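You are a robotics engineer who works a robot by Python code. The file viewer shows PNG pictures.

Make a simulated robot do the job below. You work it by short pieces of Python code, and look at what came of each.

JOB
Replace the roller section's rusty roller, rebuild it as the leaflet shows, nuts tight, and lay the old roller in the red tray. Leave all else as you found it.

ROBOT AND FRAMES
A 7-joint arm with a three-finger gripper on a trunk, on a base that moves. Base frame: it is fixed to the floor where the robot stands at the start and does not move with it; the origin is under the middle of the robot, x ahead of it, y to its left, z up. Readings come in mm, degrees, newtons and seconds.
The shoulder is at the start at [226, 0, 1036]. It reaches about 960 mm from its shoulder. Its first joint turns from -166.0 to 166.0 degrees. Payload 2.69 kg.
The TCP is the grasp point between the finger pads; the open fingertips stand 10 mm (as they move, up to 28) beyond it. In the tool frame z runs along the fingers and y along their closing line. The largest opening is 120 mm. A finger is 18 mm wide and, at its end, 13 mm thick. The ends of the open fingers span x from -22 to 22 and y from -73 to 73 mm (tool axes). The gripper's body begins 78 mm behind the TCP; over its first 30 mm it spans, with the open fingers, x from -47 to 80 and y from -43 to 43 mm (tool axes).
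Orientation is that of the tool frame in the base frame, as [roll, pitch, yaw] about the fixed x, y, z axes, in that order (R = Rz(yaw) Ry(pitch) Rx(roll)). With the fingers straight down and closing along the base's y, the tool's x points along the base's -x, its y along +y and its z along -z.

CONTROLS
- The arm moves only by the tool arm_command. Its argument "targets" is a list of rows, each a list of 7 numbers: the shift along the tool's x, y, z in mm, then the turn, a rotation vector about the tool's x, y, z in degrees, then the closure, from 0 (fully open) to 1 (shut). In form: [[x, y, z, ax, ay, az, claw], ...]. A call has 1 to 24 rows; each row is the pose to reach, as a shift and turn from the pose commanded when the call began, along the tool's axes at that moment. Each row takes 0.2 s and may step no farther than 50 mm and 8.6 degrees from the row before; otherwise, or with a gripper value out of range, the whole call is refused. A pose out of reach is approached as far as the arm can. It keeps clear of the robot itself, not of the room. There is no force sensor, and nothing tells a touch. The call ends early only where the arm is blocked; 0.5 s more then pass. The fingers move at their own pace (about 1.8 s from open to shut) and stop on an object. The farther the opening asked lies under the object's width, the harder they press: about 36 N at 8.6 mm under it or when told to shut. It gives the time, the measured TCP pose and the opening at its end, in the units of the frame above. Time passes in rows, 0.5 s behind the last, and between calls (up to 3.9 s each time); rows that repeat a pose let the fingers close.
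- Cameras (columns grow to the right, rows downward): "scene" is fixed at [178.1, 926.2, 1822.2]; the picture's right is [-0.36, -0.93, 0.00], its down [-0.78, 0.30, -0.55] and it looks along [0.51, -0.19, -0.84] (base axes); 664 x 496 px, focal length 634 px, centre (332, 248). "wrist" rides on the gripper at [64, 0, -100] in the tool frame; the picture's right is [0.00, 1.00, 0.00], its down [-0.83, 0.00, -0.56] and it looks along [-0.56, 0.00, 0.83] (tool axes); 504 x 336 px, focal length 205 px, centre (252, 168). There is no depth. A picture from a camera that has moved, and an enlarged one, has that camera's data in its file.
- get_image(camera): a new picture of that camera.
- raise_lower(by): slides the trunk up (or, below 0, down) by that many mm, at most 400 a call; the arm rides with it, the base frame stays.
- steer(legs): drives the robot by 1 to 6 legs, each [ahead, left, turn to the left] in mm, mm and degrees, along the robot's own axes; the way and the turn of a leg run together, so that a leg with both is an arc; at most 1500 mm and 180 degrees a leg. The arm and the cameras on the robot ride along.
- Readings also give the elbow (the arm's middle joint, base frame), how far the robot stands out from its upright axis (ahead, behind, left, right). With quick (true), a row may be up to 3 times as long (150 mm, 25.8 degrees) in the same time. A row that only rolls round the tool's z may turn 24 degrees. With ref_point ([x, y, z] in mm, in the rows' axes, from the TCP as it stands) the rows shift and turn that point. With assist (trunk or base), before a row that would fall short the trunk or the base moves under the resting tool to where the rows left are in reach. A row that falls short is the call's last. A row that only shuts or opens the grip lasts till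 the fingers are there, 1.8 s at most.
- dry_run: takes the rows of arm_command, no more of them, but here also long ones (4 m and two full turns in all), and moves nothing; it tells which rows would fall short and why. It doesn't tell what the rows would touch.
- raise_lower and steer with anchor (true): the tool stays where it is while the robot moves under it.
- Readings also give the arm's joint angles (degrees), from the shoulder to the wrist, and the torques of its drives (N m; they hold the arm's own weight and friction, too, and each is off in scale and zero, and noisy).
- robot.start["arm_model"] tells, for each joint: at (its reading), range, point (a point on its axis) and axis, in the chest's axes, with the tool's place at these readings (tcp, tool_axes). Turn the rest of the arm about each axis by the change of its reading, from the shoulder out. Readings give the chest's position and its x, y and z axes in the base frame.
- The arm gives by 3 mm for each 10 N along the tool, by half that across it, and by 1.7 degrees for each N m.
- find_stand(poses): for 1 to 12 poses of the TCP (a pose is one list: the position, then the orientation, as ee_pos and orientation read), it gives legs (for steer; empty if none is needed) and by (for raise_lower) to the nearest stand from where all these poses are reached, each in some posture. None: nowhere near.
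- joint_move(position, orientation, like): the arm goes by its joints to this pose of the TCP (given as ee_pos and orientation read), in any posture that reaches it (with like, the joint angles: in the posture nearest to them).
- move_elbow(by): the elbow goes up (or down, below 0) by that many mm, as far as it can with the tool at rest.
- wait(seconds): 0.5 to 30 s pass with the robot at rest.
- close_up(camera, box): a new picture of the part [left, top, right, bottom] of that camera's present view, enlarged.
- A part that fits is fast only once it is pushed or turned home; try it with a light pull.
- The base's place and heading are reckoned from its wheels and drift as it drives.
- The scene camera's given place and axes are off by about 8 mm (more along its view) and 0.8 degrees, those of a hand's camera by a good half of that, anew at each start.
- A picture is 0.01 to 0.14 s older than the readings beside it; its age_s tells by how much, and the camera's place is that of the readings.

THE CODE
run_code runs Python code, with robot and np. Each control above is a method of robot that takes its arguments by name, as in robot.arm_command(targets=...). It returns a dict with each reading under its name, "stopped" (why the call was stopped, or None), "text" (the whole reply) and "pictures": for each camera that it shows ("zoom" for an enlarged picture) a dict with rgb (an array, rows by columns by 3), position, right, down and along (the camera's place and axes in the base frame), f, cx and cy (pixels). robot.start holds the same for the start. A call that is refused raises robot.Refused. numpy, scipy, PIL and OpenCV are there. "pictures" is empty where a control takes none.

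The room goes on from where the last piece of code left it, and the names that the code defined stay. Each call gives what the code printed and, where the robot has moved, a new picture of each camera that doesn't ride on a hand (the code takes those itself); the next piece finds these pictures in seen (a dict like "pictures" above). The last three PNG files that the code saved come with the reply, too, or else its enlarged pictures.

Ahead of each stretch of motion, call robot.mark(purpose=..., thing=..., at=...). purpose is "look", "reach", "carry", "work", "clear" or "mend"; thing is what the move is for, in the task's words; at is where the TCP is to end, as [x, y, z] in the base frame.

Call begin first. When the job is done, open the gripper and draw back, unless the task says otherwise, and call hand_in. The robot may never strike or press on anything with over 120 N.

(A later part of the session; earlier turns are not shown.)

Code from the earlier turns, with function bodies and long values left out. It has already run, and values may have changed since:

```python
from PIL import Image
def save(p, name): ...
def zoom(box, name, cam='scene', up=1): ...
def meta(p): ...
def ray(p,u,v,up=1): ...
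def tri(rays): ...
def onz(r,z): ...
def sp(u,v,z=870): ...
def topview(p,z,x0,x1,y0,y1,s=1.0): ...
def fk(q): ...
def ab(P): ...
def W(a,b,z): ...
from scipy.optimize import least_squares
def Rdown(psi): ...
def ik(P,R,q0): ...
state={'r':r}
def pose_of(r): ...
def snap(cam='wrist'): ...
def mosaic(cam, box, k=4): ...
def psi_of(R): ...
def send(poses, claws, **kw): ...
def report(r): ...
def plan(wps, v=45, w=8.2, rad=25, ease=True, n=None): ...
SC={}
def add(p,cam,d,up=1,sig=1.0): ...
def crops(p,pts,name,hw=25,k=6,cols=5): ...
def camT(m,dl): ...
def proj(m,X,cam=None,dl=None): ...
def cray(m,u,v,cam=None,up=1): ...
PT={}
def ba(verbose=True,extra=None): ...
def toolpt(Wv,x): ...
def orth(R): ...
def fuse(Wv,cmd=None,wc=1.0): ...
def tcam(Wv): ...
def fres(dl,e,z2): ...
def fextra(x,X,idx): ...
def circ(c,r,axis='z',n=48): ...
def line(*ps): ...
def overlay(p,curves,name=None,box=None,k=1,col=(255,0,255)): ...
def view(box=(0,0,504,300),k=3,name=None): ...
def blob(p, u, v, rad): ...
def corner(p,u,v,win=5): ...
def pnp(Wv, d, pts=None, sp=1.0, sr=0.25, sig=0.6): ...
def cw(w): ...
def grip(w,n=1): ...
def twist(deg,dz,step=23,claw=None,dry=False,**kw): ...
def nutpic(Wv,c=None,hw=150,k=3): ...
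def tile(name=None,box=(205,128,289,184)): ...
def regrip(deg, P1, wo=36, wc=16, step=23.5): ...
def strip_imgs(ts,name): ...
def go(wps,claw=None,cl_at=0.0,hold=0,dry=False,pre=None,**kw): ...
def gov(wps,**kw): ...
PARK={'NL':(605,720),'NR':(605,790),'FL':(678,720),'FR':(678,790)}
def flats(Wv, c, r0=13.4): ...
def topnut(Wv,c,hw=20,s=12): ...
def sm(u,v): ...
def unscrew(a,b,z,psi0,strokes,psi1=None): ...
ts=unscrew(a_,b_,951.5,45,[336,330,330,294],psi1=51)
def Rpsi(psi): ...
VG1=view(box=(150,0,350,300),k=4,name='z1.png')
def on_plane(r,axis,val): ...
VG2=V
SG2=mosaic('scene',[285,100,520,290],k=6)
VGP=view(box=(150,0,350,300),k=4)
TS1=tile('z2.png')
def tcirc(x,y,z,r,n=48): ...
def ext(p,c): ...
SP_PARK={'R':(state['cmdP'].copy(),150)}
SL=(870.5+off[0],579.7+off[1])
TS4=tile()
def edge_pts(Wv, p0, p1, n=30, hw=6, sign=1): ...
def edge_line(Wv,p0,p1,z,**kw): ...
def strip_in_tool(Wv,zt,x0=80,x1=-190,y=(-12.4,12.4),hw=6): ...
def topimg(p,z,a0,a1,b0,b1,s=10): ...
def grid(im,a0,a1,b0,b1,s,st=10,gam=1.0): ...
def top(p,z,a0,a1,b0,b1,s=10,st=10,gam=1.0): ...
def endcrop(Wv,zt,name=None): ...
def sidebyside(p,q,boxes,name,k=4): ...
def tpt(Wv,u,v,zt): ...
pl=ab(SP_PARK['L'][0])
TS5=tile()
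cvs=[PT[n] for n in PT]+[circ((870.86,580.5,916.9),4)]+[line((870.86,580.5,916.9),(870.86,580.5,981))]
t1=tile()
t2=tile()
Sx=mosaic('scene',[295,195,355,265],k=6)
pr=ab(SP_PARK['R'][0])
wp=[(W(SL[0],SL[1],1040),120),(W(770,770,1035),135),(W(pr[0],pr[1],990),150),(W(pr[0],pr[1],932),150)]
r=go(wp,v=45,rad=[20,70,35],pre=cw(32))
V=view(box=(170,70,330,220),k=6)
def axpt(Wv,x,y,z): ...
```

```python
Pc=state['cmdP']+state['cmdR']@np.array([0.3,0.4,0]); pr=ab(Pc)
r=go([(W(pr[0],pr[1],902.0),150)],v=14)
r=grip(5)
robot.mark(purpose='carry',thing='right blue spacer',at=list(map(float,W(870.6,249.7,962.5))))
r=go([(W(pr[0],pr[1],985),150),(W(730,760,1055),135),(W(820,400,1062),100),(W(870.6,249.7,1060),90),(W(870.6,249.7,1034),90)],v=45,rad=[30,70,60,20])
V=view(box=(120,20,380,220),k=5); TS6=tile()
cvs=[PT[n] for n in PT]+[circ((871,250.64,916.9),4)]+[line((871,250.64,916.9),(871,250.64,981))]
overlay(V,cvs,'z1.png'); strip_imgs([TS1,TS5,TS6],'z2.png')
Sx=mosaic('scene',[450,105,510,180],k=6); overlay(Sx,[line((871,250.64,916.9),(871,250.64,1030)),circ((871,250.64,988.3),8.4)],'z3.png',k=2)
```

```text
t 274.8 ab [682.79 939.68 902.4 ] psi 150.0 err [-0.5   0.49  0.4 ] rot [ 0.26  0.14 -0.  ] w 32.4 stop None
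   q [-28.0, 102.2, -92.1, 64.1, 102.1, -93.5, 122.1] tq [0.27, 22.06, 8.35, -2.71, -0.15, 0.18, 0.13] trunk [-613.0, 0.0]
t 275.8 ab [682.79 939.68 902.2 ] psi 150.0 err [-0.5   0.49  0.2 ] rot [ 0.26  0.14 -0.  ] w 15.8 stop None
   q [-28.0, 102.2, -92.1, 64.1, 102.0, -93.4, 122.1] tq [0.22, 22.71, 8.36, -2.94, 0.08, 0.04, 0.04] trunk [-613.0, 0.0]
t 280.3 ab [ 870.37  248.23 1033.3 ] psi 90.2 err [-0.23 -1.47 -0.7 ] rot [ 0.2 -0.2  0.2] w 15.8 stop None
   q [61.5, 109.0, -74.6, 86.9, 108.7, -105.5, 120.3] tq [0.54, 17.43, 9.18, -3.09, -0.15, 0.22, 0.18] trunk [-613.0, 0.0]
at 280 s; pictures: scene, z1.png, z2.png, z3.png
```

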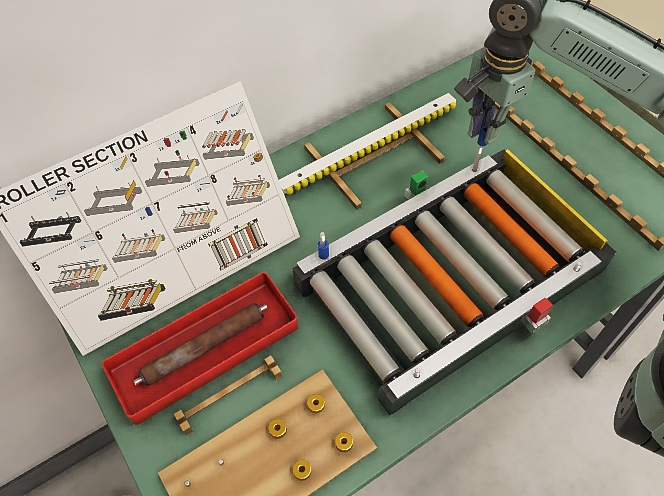

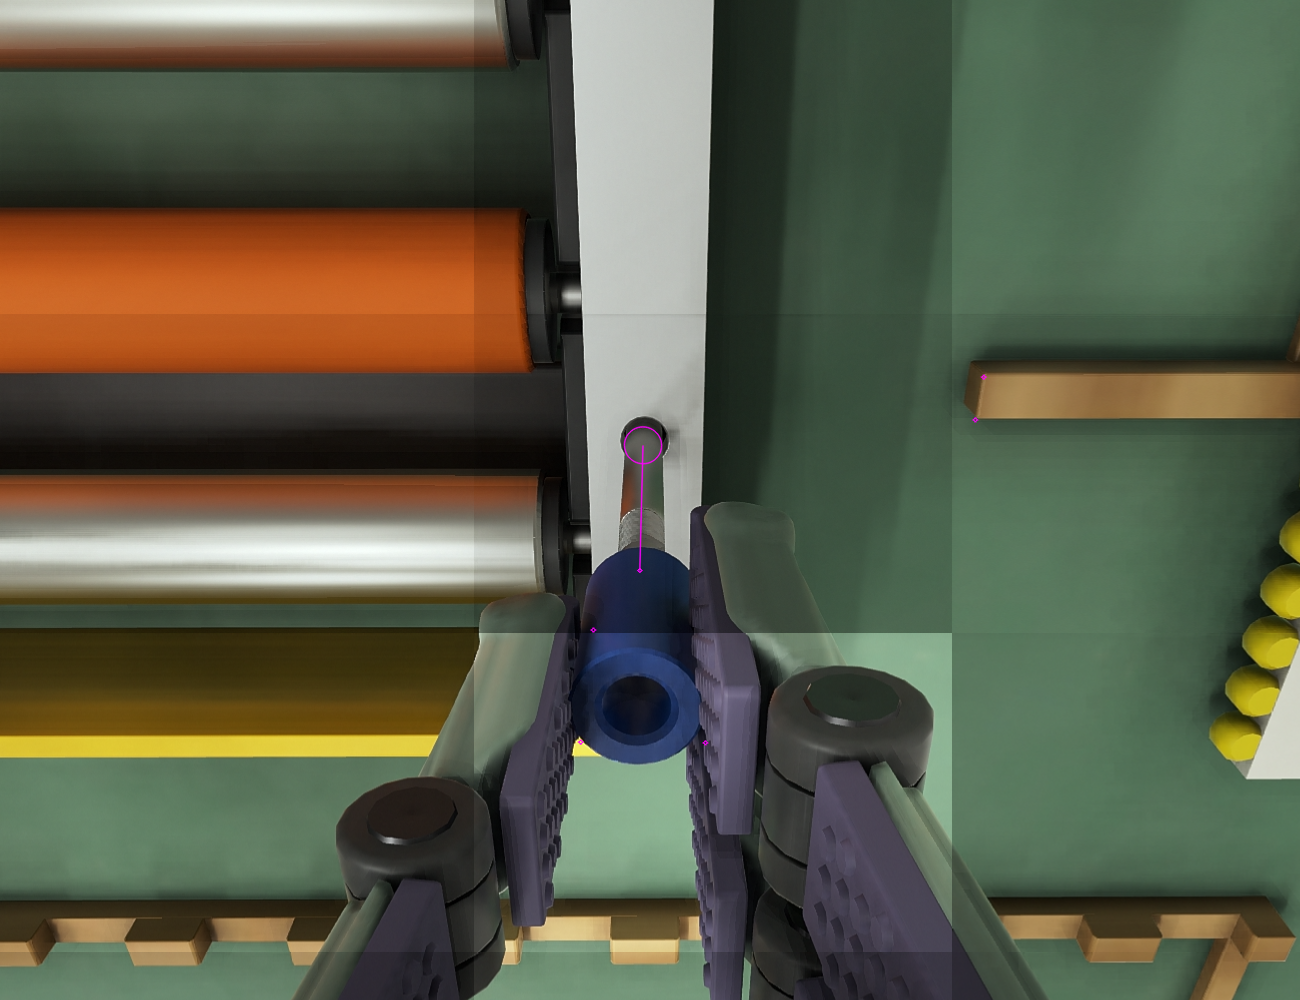

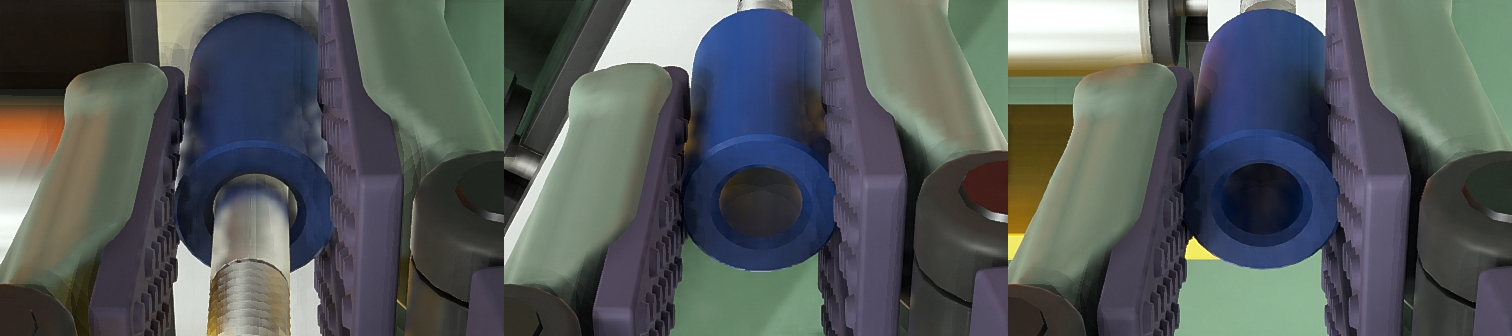

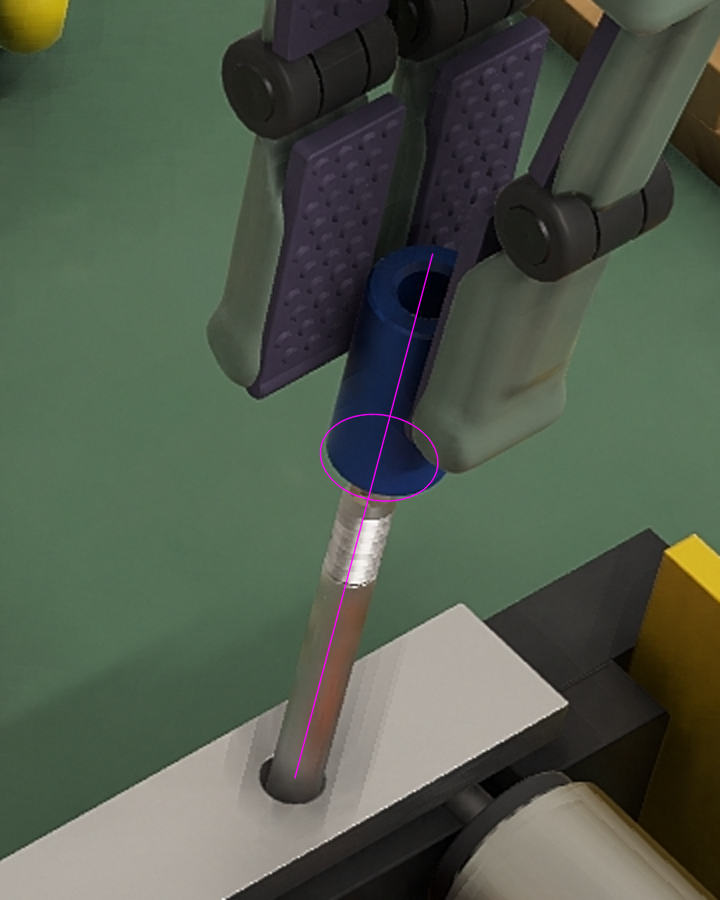

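```python
r=go([(W(870.5,250.9,1029),90),(W(870.5,250.9,1018),90)],v=7,rad=2)
t1=tile()
r=go([(W(870.5,250.7,963.0),90)],v=17) if abs(pose_of(r)[0][2]-1017)<3.5 else r
t2=tile(); strip_imgs([TS6,t1,t2],'z1.png')
Sx=mosaic('scene',[450,105,510,180],k=6); overlay(Sx,[circ((871,250.64,916.9),8.4)],'z2.png',k=2)
```

```text
t 281.3 ab [ 869.98  250.16 1018.6 ] psi 90.2 err [-0.52 -0.74  0.6 ] rot [ 0.2 -0.2  0.2] w 15.8 stop None
   q [61.7, 107.7, -75.3, 88.6, 107.7, -104.4, 121.1] tq [0.49, 18.05, 8.96, -3.75, -0.07, 0.16, 0.15] trunk [-613.0, 0.0]
t 282.5 ab [870.75 250.39 963.3 ] psi 90.2 err [ 0.25 -0.31  0.3 ] rot [ 0.2 -0.2  0.2] w 15.8 stop None
   q [62.9, 103.7, -78.8, 93.1, 104.4, -100.1, 122.5] tq [0.6, 16.3, 8.35, -2.82, -0.16, 0.29, 0.04] trunk [-613.0, 0.0]
at 283 s; pictures: scene, z1.png, z2.png
```

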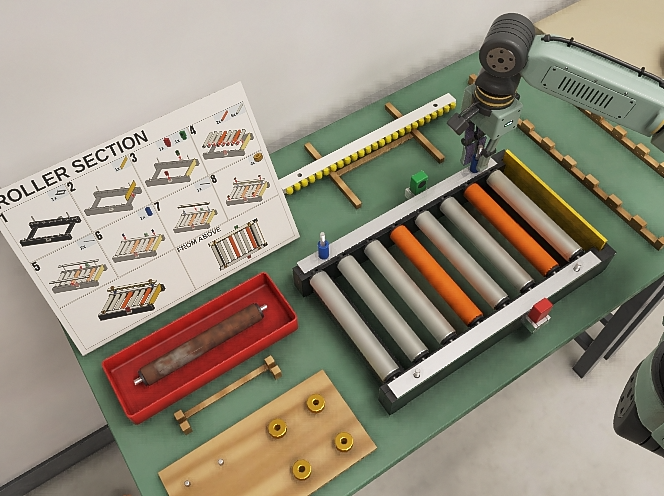

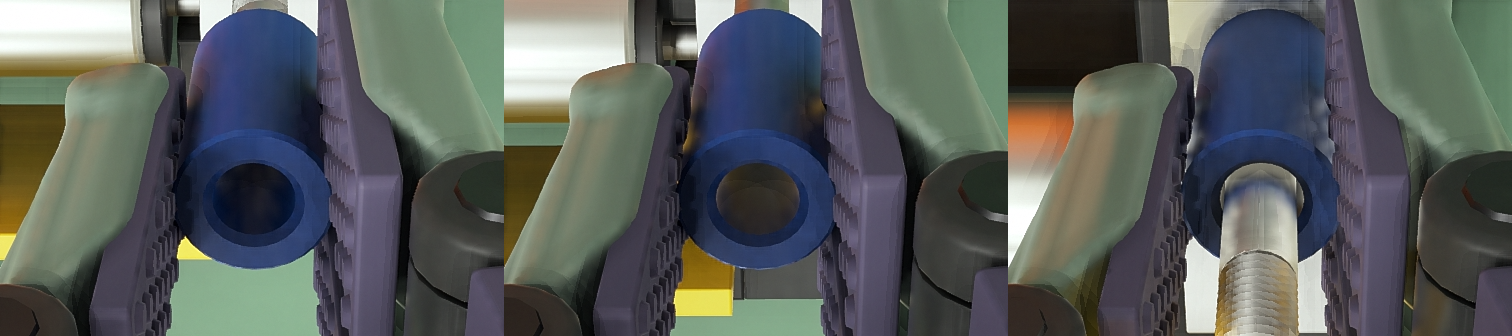

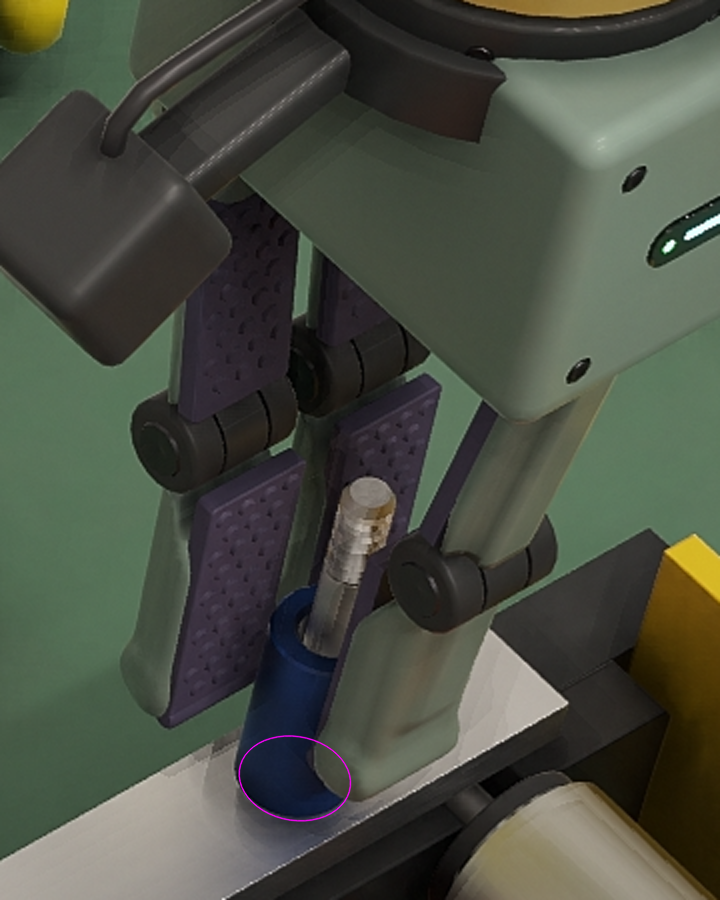

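```python
robot.mark(purpose='reach',thing='guide rail',at=list(map(float,W(1066,340,890))))
wp=[(W(870.5,250.7,1035),90),(W(965,295,1030),90),(W(1066,340,945),90),(W(1066,340,922),90)]
r=go(wp,v=38,rad=[15,50,15],pre=cw(32),claw=cw(46),cl_at=0.3)
V=view(box=(150,0,350,300),k=4,name='z1.png')
strip_in_tool(VG2,13.2,y=(-7.8,17),hw=6); strip_in_tool(VGP,13.2,y=(-7.8,17),hw=6)
strip_in_tool(V,13.2+32,y=(-7.8,17),hw=8)
print(tpt(VG2,411,1146,13.2))
```

```text
t 285.6 ab [1066.3   339.38  921.4 ] psi 89.9 err [ 0.3  -0.62 -0.6 ] rot [ 0.2 -0.  -0.1] w 46.0 stop None
   q [20.0, 99.3, -87.1, 32.8, 92.6, -99.4, 103.0] tq [1.11, 26.24, 4.93, -1.94, -0.02, 0.16, 0.08] trunk [-613.0, 0.0]
centre y at x=165,0,-165 [5.31 4.67 4.02] width [25.01 24.87 24.72]
centre y at x=165,0,-165 [5.27 4.68 4.09] width [25.01 24.89 24.77]
centre y at x=165,0,-165 [5.31 5.24 5.17] width [24.96 24.98 24.99]
[-162.33    4.04   13.2 ]
at 286 s; pictures: scene, z1.png
```

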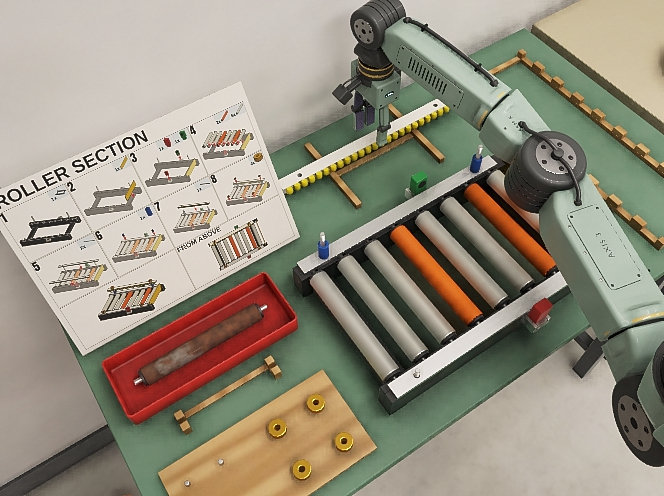

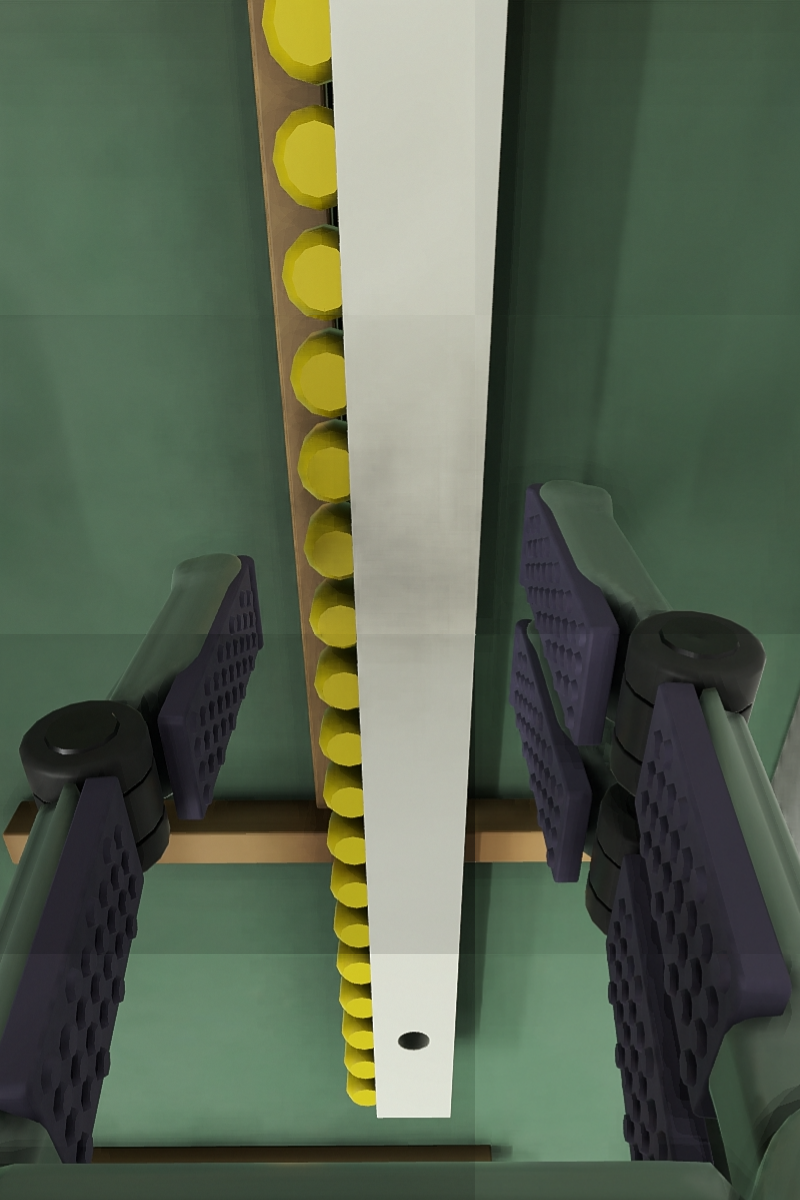

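```python
print(tpt(V,413.5,1040.5,44.5),tpt(VG2,411,1146,13.9))
r=go([(W(1066.4,340,890.6),90.05)],v=13)
r=grip(20)
robot.mark(purpose='carry',thing='guide rail',at=list(map(float,W(865.9,414.3,978.8))))
r=go([(W(1066,340,935),90),(W(945,340,1026),90),(W(865.9,414.3,1034),89.9),(W(865.9,414.3,1022),89.9)],v=34,rad=[22,45,8])
VG3=view(box=(150,0,350,300),k=4); strip_in_tool(VG3,13.2,y=(-7.8,17),hw=6)
Image.fromarray(np.hstack([VG2['rgb'],VG3['rgb']])).save('z1.png')
SG3=mosaic('scene',[285,100,520,290],k=6)
sidebyside(SG2,SG3,[(40,680,320,910),(1080,110,1360,340)],'z2.png',k=2.5)
```

```text
[-162.4     5.02   44.5 ] [-163.75    4.04   13.9 ]
t 286.8 ab [1067.39  340.57  889.4 ] psi 89.9 err [ 0.99  0.57 -1.2 ] rot [ 0.2  -0.1  -0.15] w 46.0 stop None
   q [21.4, 97.8, -90.2, 35.8, 94.6, -96.1, 104.5] tq [0.96, 25.76, 5.01, -1.95, -0.12, 0.13, 0.1] trunk [-613.0, 0.0]
t 287.8 ab [1067.37  340.47  889.6 ] psi 89.9 err [ 0.97  0.47 -1.  ] rot [ 0.2  -0.1  -0.15] w 34.4 stop None
   q [21.4, 97.8, -90.2, 35.8, 94.6, -96.1, 104.5] tq [0.19, 25.74, 5.28, -2.15, 0.11, -0.01, 0.05] trunk [-613.0, 0.0]
t 290.3 ab [ 865.68  413.91 1020.4 ] psi 89.9 err [-0.22 -0.39 -1.6 ] rot [ 0.2 -0.1  0. ] w 34.4 stop None
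   q [46.6, 109.9, -75.6, 93.1, 111.1, -102.4, 141.2] tq [0.17, 16.96, 9.64, -4.5, 0.02, 0.0, 0.07] trunk [-613.0, 0.0]
centre y at x=165,0,-165 [4.71 4.64 4.57] width [24.95 24.93 24.91]
at 290 s; pictures: scene, z1.png, z2.png
```

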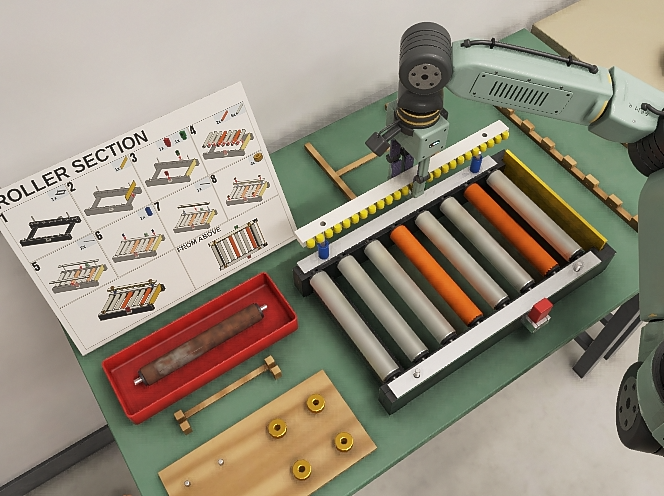

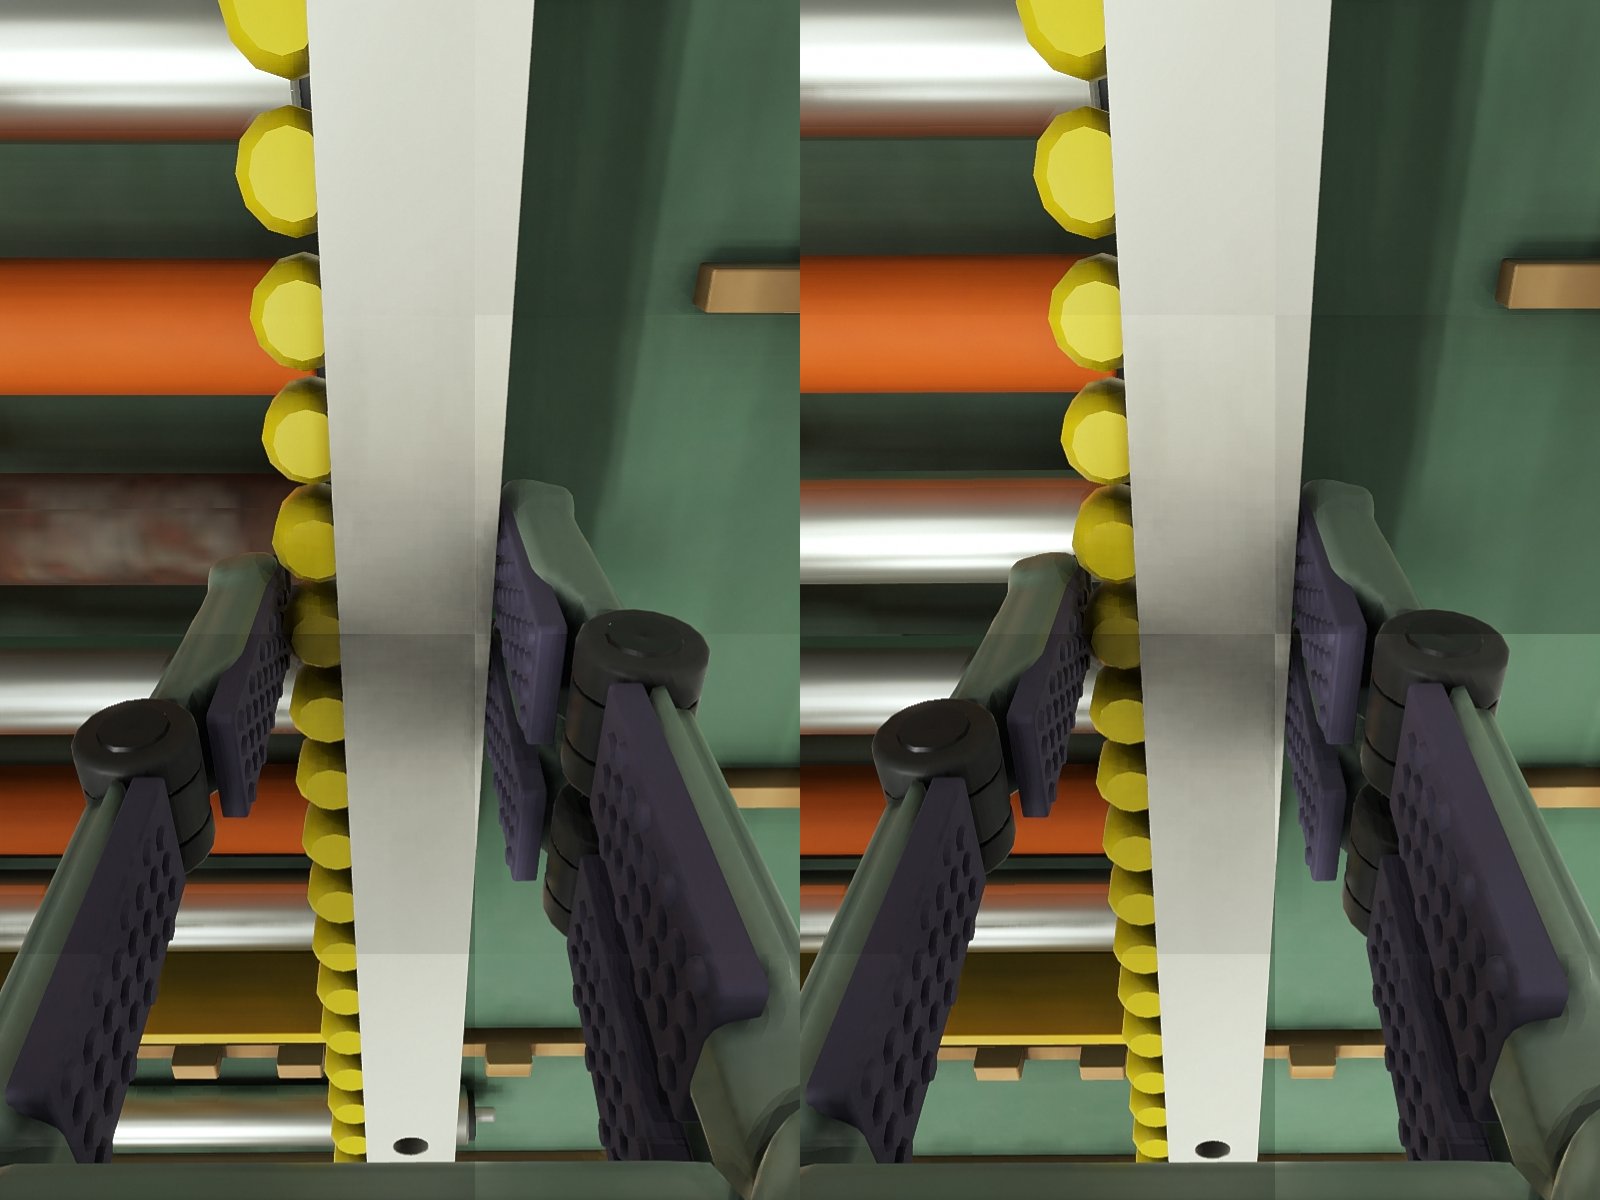

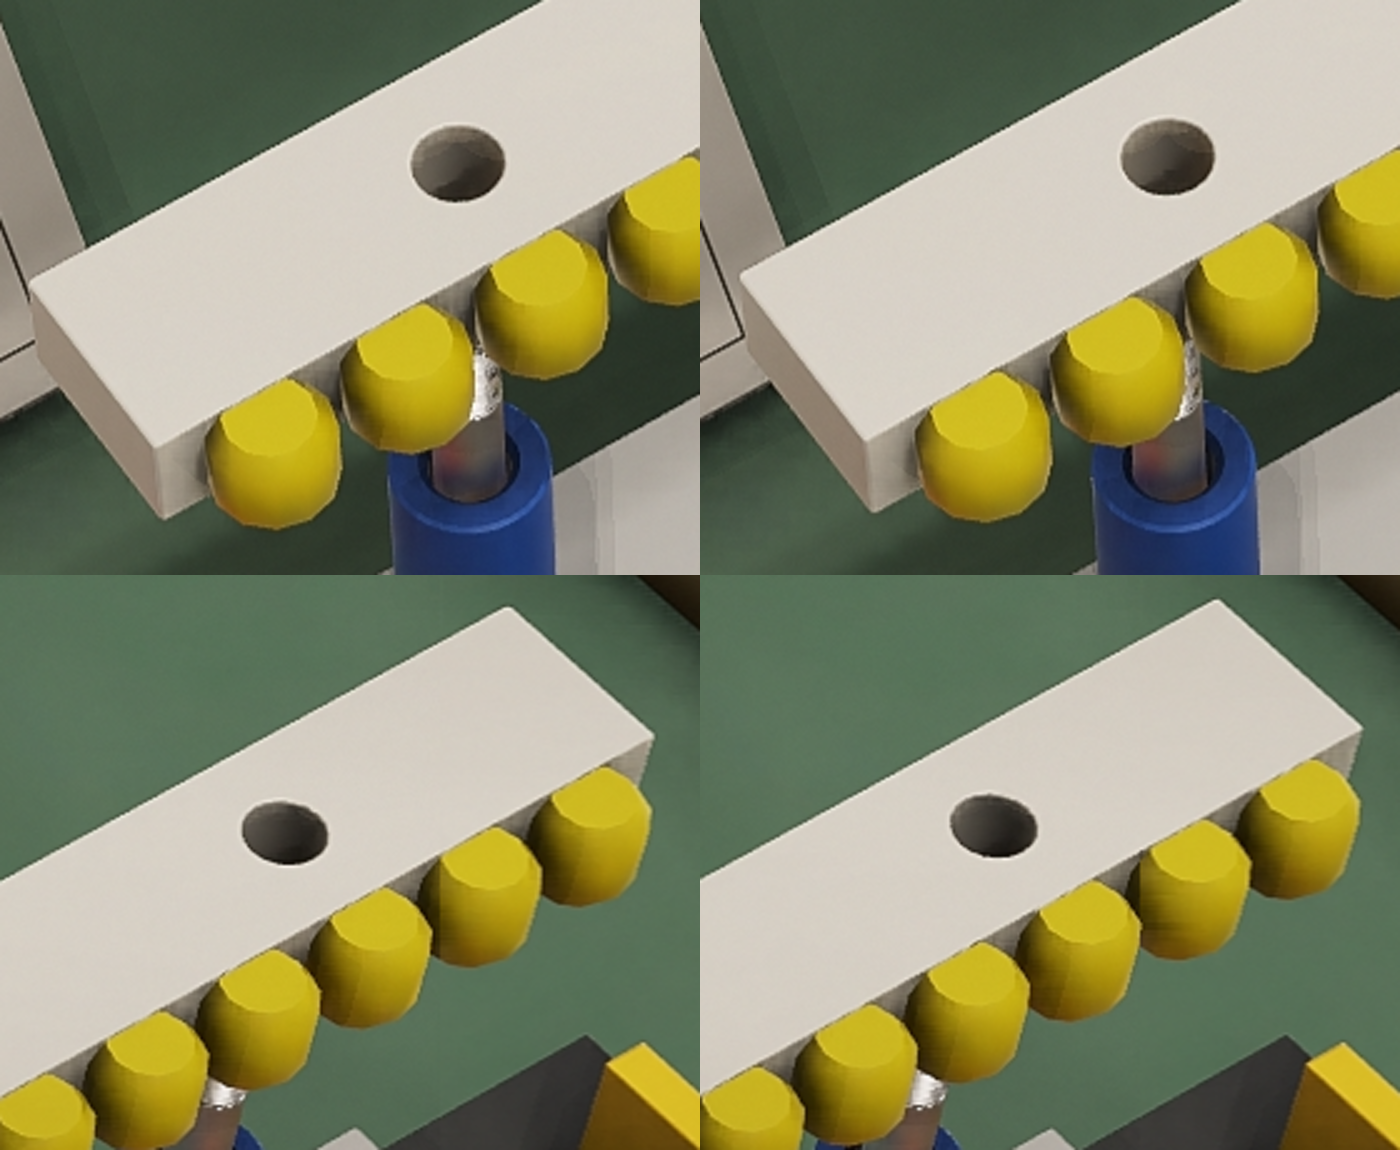

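```python
z=1008
H0=[ab(onz(cray(SG2,*u),z)) for u in ((40+458/2.5,680+163.5/2.5),(1080+285/2.5,110+(833-575)/2.5))]
H1=[ab(onz(cray(SG3,*u),z)) for u in ((40+468/2.5,680+156.5/2.5),(1080+293.5/2.5,110+(825.5-575)/2.5))]
print(H0,H1)
r=go([(W(865.8,415.5,1014),89.9),(W(865.8,415.5,996),89.9)],v=8,rad=2)
if abs(pose_of(r)[0][2]-995)<3 : r=go([(W(865.8,415.3,977.9),89.9)],v=8)
VG4=view(box=(150,0,350,300),k=4); strip_in_tool(VG4,13.2,y=(-7.8,17),hw=6)
Image.fromarray(np.hstack([VG1['rgb'],VG4['rgb']])).save('z1.png')
Sx=mosaic('scene',[285,100,520,290],k=6)
Image.fromarray(np.vstack([np.hstack([top(p,964.6,835,890,560,640,s=8),top(p,964.6,835,890,195,275,s=8)]) for p in (SC['far'],Sx)])).save('z2.png')
```

```text
[array([ 870.25,  580.43, 1008.  ]), array([ 870.16,  250.63, 1008.  ])] [array([ 870.41,  579.09, 1008.  ]), array([ 870.49,  249.08, 1008.  ])]
t 291.5 ab [865.69 416.26 996.  ] psi 89.9 err [-0.11  0.76  0.  ] rot [ 0.2 -0.1  0. ] w 34.4 stop None
   q [47.0, 107.8, -77.1, 95.6, 109.2, -100.5, 142.2] tq [0.58, 17.3, 10.05, -3.83, -0.02, 0.13, 0.14] trunk [-613.0, 0.0]
t 292.5 ab [866.56 416.48 979.1 ] psi 89.9 err [0.76 1.18 1.2 ] rot [ 0.2 -0.1  0. ] w 34.4 stop None
   q [47.4, 106.9, -78.8, 97.0, 108.2, -98.6, 142.6] tq [0.86, 15.88, 9.34, -3.6, -0.08, 0.25, -0.01] trunk [-613.0, 0.0]
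centre y at x=165,0,-165 [4.73 4.65 4.56] width [24.96 24.93 24.91]
at 293 s; pictures: scene, z1.png, z2.png
```

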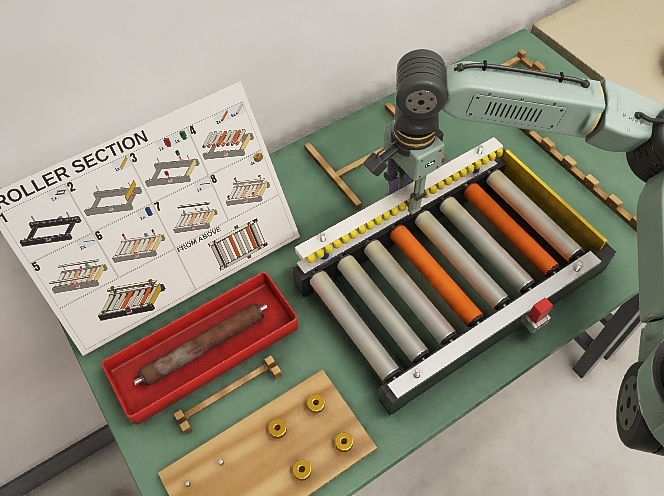

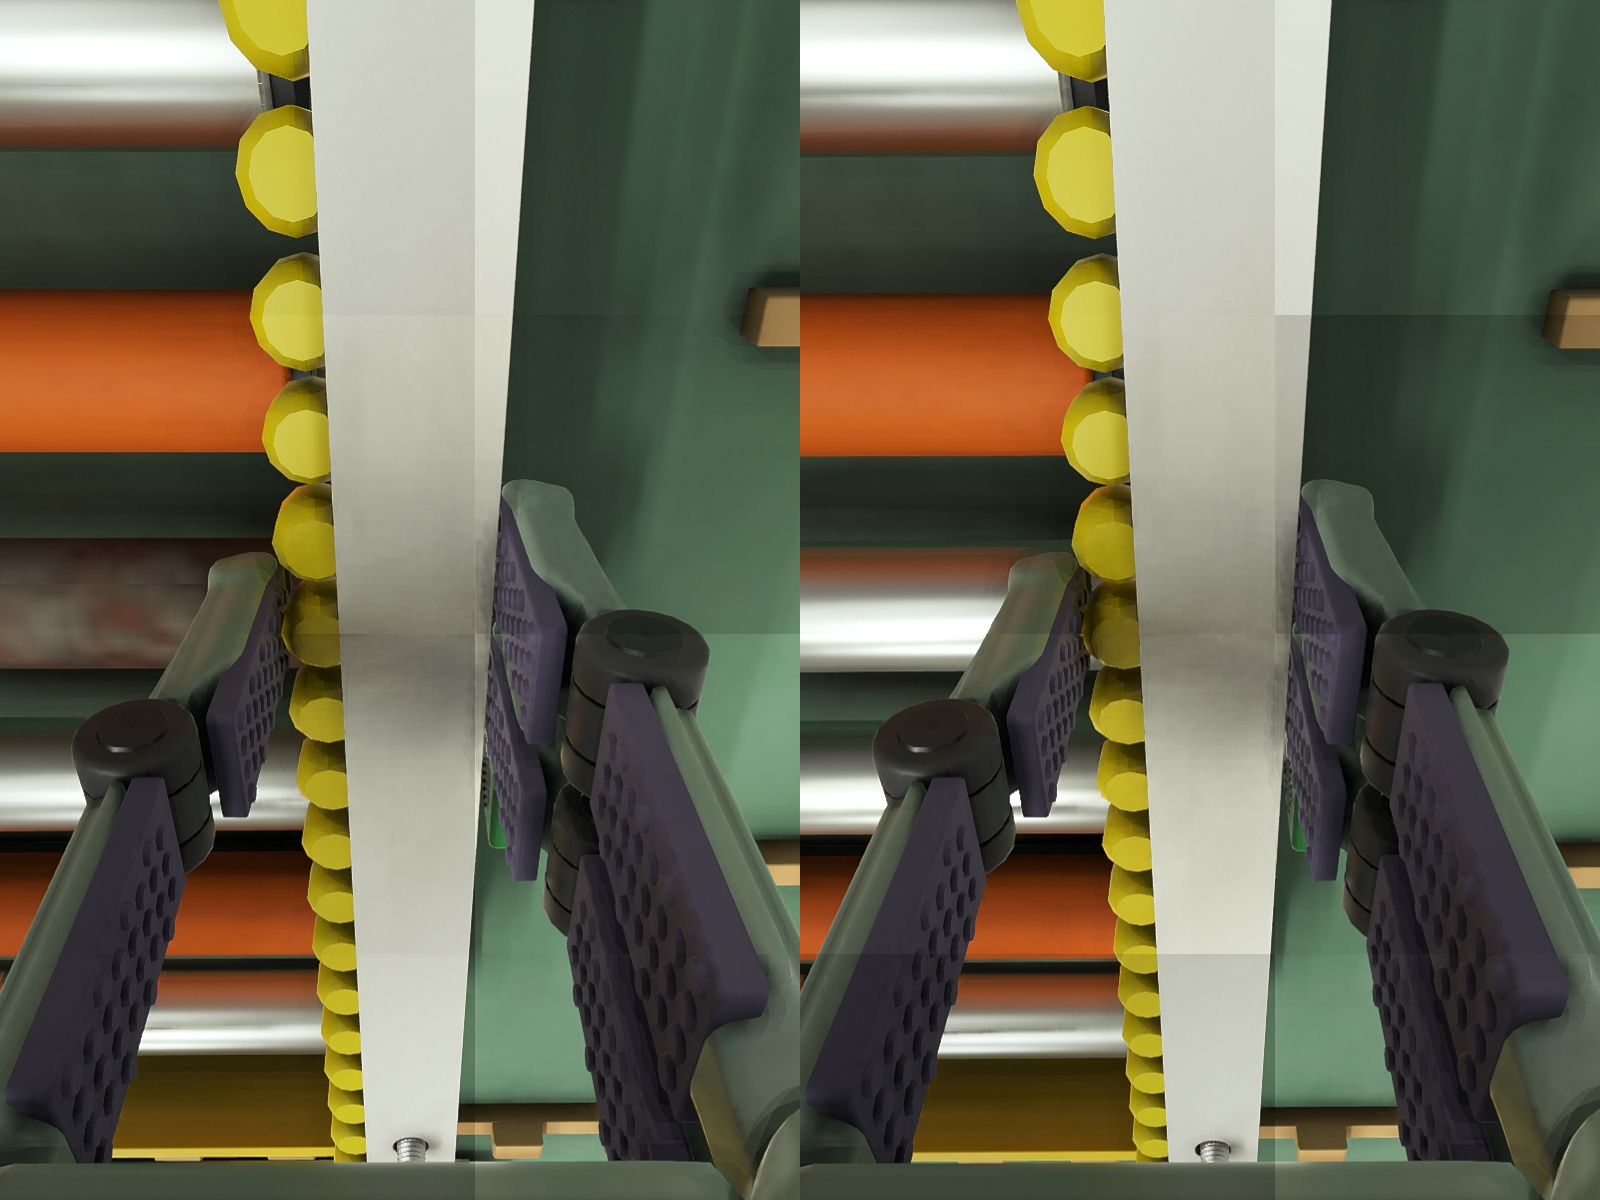

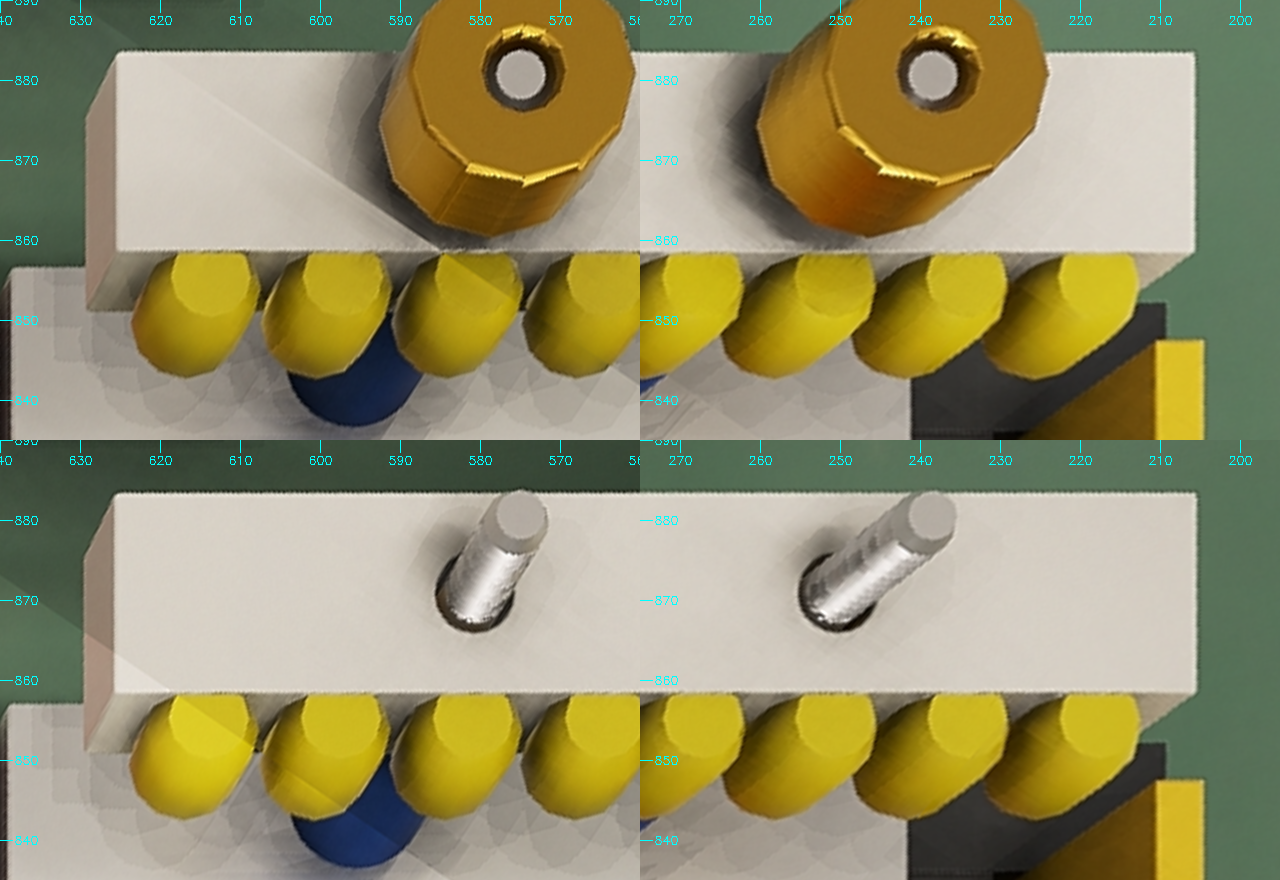

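```python
SB=mosaic('scene',[255,380,370,490],k=6)
Image.fromarray(np.hstack([top(SB,872.3,PARK[n][0]-18,PARK[n][0]+18,PARK[n][1]-18,PARK[n][1]+18,s=10) for n in ('FL','FR','NL','NR')])).save('z2.png')
robot.mark(purpose='reach',thing='far left nut',at=list(map(float,W(678,720,890.1))))
wp=[(W(865.8,415.3,1030),89.9),(W(790,540,1040),150),(W(678,720,985),240),(W(678,720,915),255)]
r=go(wp,w=18,v=42,rad=[20,60,40],pre=cw(44),claw=cw(38),cl_at=0.4)
V=view(box=(190,90,310,200),k=6)
overlay(V,[axpt(V,0,0,872.3),circ(ab(axpt(V,0,0,872.3)),13.7)],'z1.png')
```

```text
t 296.4 ab [679.48 721.67 915.6 ] psi 255.1 err [1.48 1.67 0.6 ] rot [ 0.13 -0.26  0.1 ] w 38.0 stop None
   q [8.3, 99.0, -78.9, 109.7, 102.0, -97.4, 27.6] tq [-0.27, 15.71, 9.3, -2.82, -0.05, 0.21, 0.16] trunk [-613.0, 0.0]
at 296 s; pictures: scene, z2.png, z1.png
```

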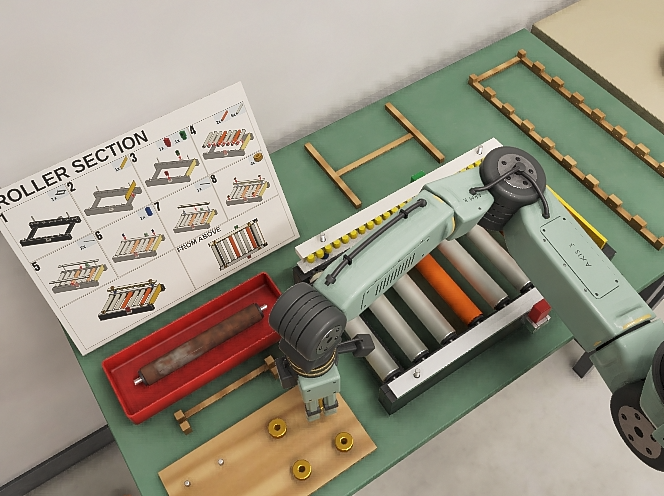

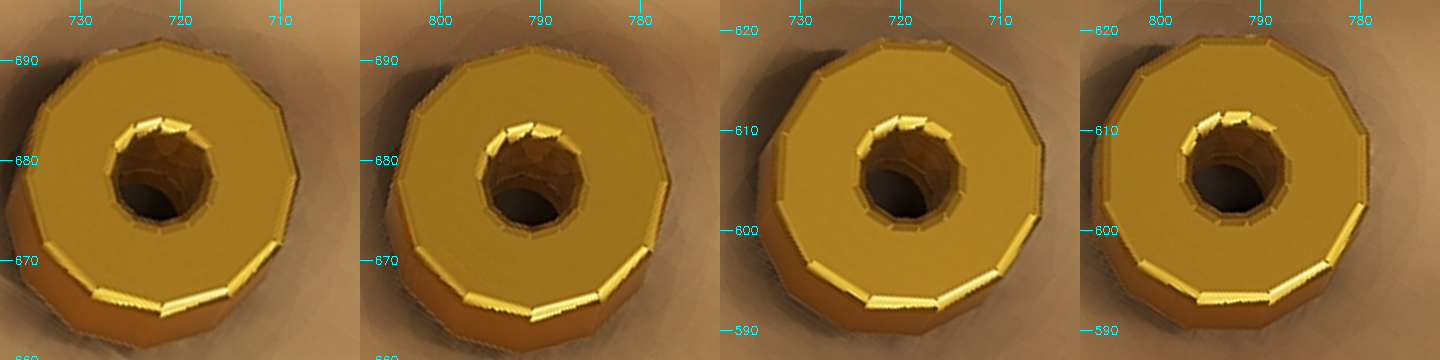

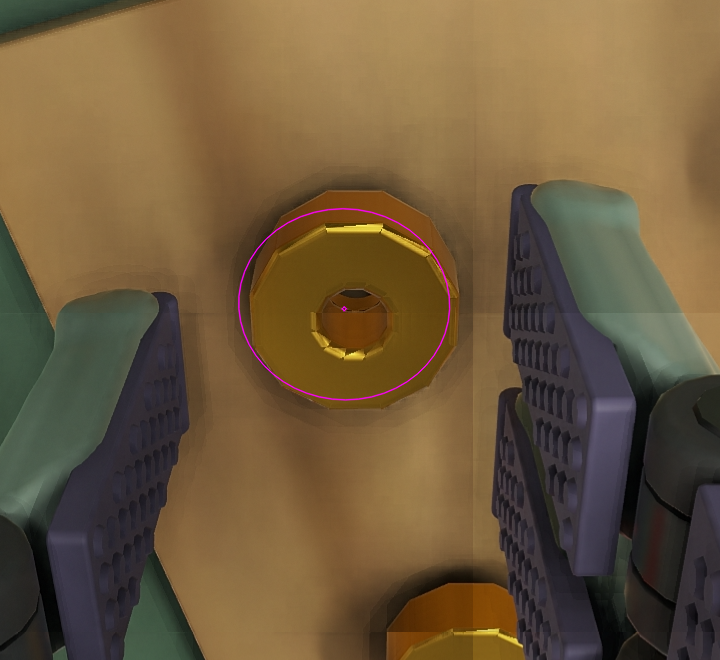

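```python
def nutpoly(x,y,z,ang=0,af=27.0):
    t=np.radians(15+ang+30*np.arange(13)); R_=af/2/np.cos(np.radians(15)); return np.column_stack([x+R_*np.cos(t),y+R_*np.sin(t),np.full(13,z)])
def nutfit(Wv,e):
    tc=tcam(Wv); s=least_squares(lambda p:ext(tc,nutpoly(*p))-np.array(e),[0,0,30]); print('nut in tool',s.x,s.fun); return s.x
def flat_ext(tc,p):
    uv=proj(tc,nutpoly(*p)); return np.array([uv[[8,9],0].mean(),uv[[2,3],0].mean(),uv[[0,11],1].mean(),uv[[5,6],1].mean()])
def nutfit(Wv,e):
    tc=tcam(Wv); s=least_squares(lambda p:flat_ext(tc,p)-np.array(e),[0,0,30]); print('nut in tool',s.x,s.fun); return s.x
n0=nutfit(ts[0],[135.5,373.5,75,281]); n1=nutfit(V,[251.5,457,224,408])
Pc=state['cmdP']+state['cmdR']@np.array([n1[0],n1[1]-0.2,n1[2]-n0[2]-0.4]); print(ab(Pc))
r=go([(Pc,255)],v=12)
r=grip(16); TN=tile()
robot.mark(purpose='carry',thing='far left nut',at=list(map(float,W(870.5,580.0,1003))))
pc_=ab(Pc)
r=go([(W(pc_[0],pc_[1],985),262),(W(780,650,1050),330),(W(870.5,580.0,1050),398),(W(870.5,580.0,1021),405)],w=18,v=40,rad=[35,50,20])
V=view(box=(150,50,350,220),k=6); t=tile(); strip_imgs([ts[0],TN,t],'z2.png')
overlay(V,[PT[n] for n in PT]+[circ((870.86,580.5,964.6),4),line((870.86,580.5,964.6),(870.86,580.5,981))],'z1.png')
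Sx=mosaic('scene',[295,195,355,265],k=6); overlay(Sx,[line((870.86,580.5,964.6),(870.86,580.5,1003))]+[circ((870.86,580.5,z),13.7) for z in (987,1003)],'z3.png',k=2)
```

```text
nut in tool [-0.38  0.41 17.23] [-0.35  0.35  0.39 -0.43]
nut in tool [-2.19  1.27 43.48] [ 0.25 -0.25 -0.26  0.29]
[677.53 722.26 889.14]
t 297.5 ab [676.89 722.46 888.8 ] psi 255.0 err [-0.64  0.2  -0.34] rot [ 0.13 -0.26  0.  ] w 38.0 stop None
   q [8.2, 97.4, -81.6, 110.7, 99.7, -95.4, 28.2] tq [0.13, 16.02, 9.49, -2.77, -0.08, 0.02, 0.1] trunk [-613.0, 0.0]
t 298.5 ab [677.01 722.54 888.8 ] psi 255.0 err [-0.52  0.28 -0.34] rot [ 0.29 -0.41  0.  ] w 27.3 stop None
   q [8.2, 97.4, -81.6, 110.7, 99.7, -95.4, 28.2] tq [0.71, 15.84, 9.14, -2.41, 0.13, 0.05, 0.05] trunk [-613.0, 0.0]
t 301.4 ab [ 870.71  580.89 1020.6 ] psi 45.2 err [ 0.21  0.89 -0.4 ] rot [ 0.16 -0.14  0.2 ] w 27.3 stop None
   q [22.4, 106.3, -74.6, 83.5, 104.9, -106.7, -159.9] tq [0.37, 18.89, 8.98, -2.77, -0.13, 0.09, 0.16] trunk [-613.0, 0.0]
at 301 s; pictures: scene, z2.png, z1.png, z3.png
```

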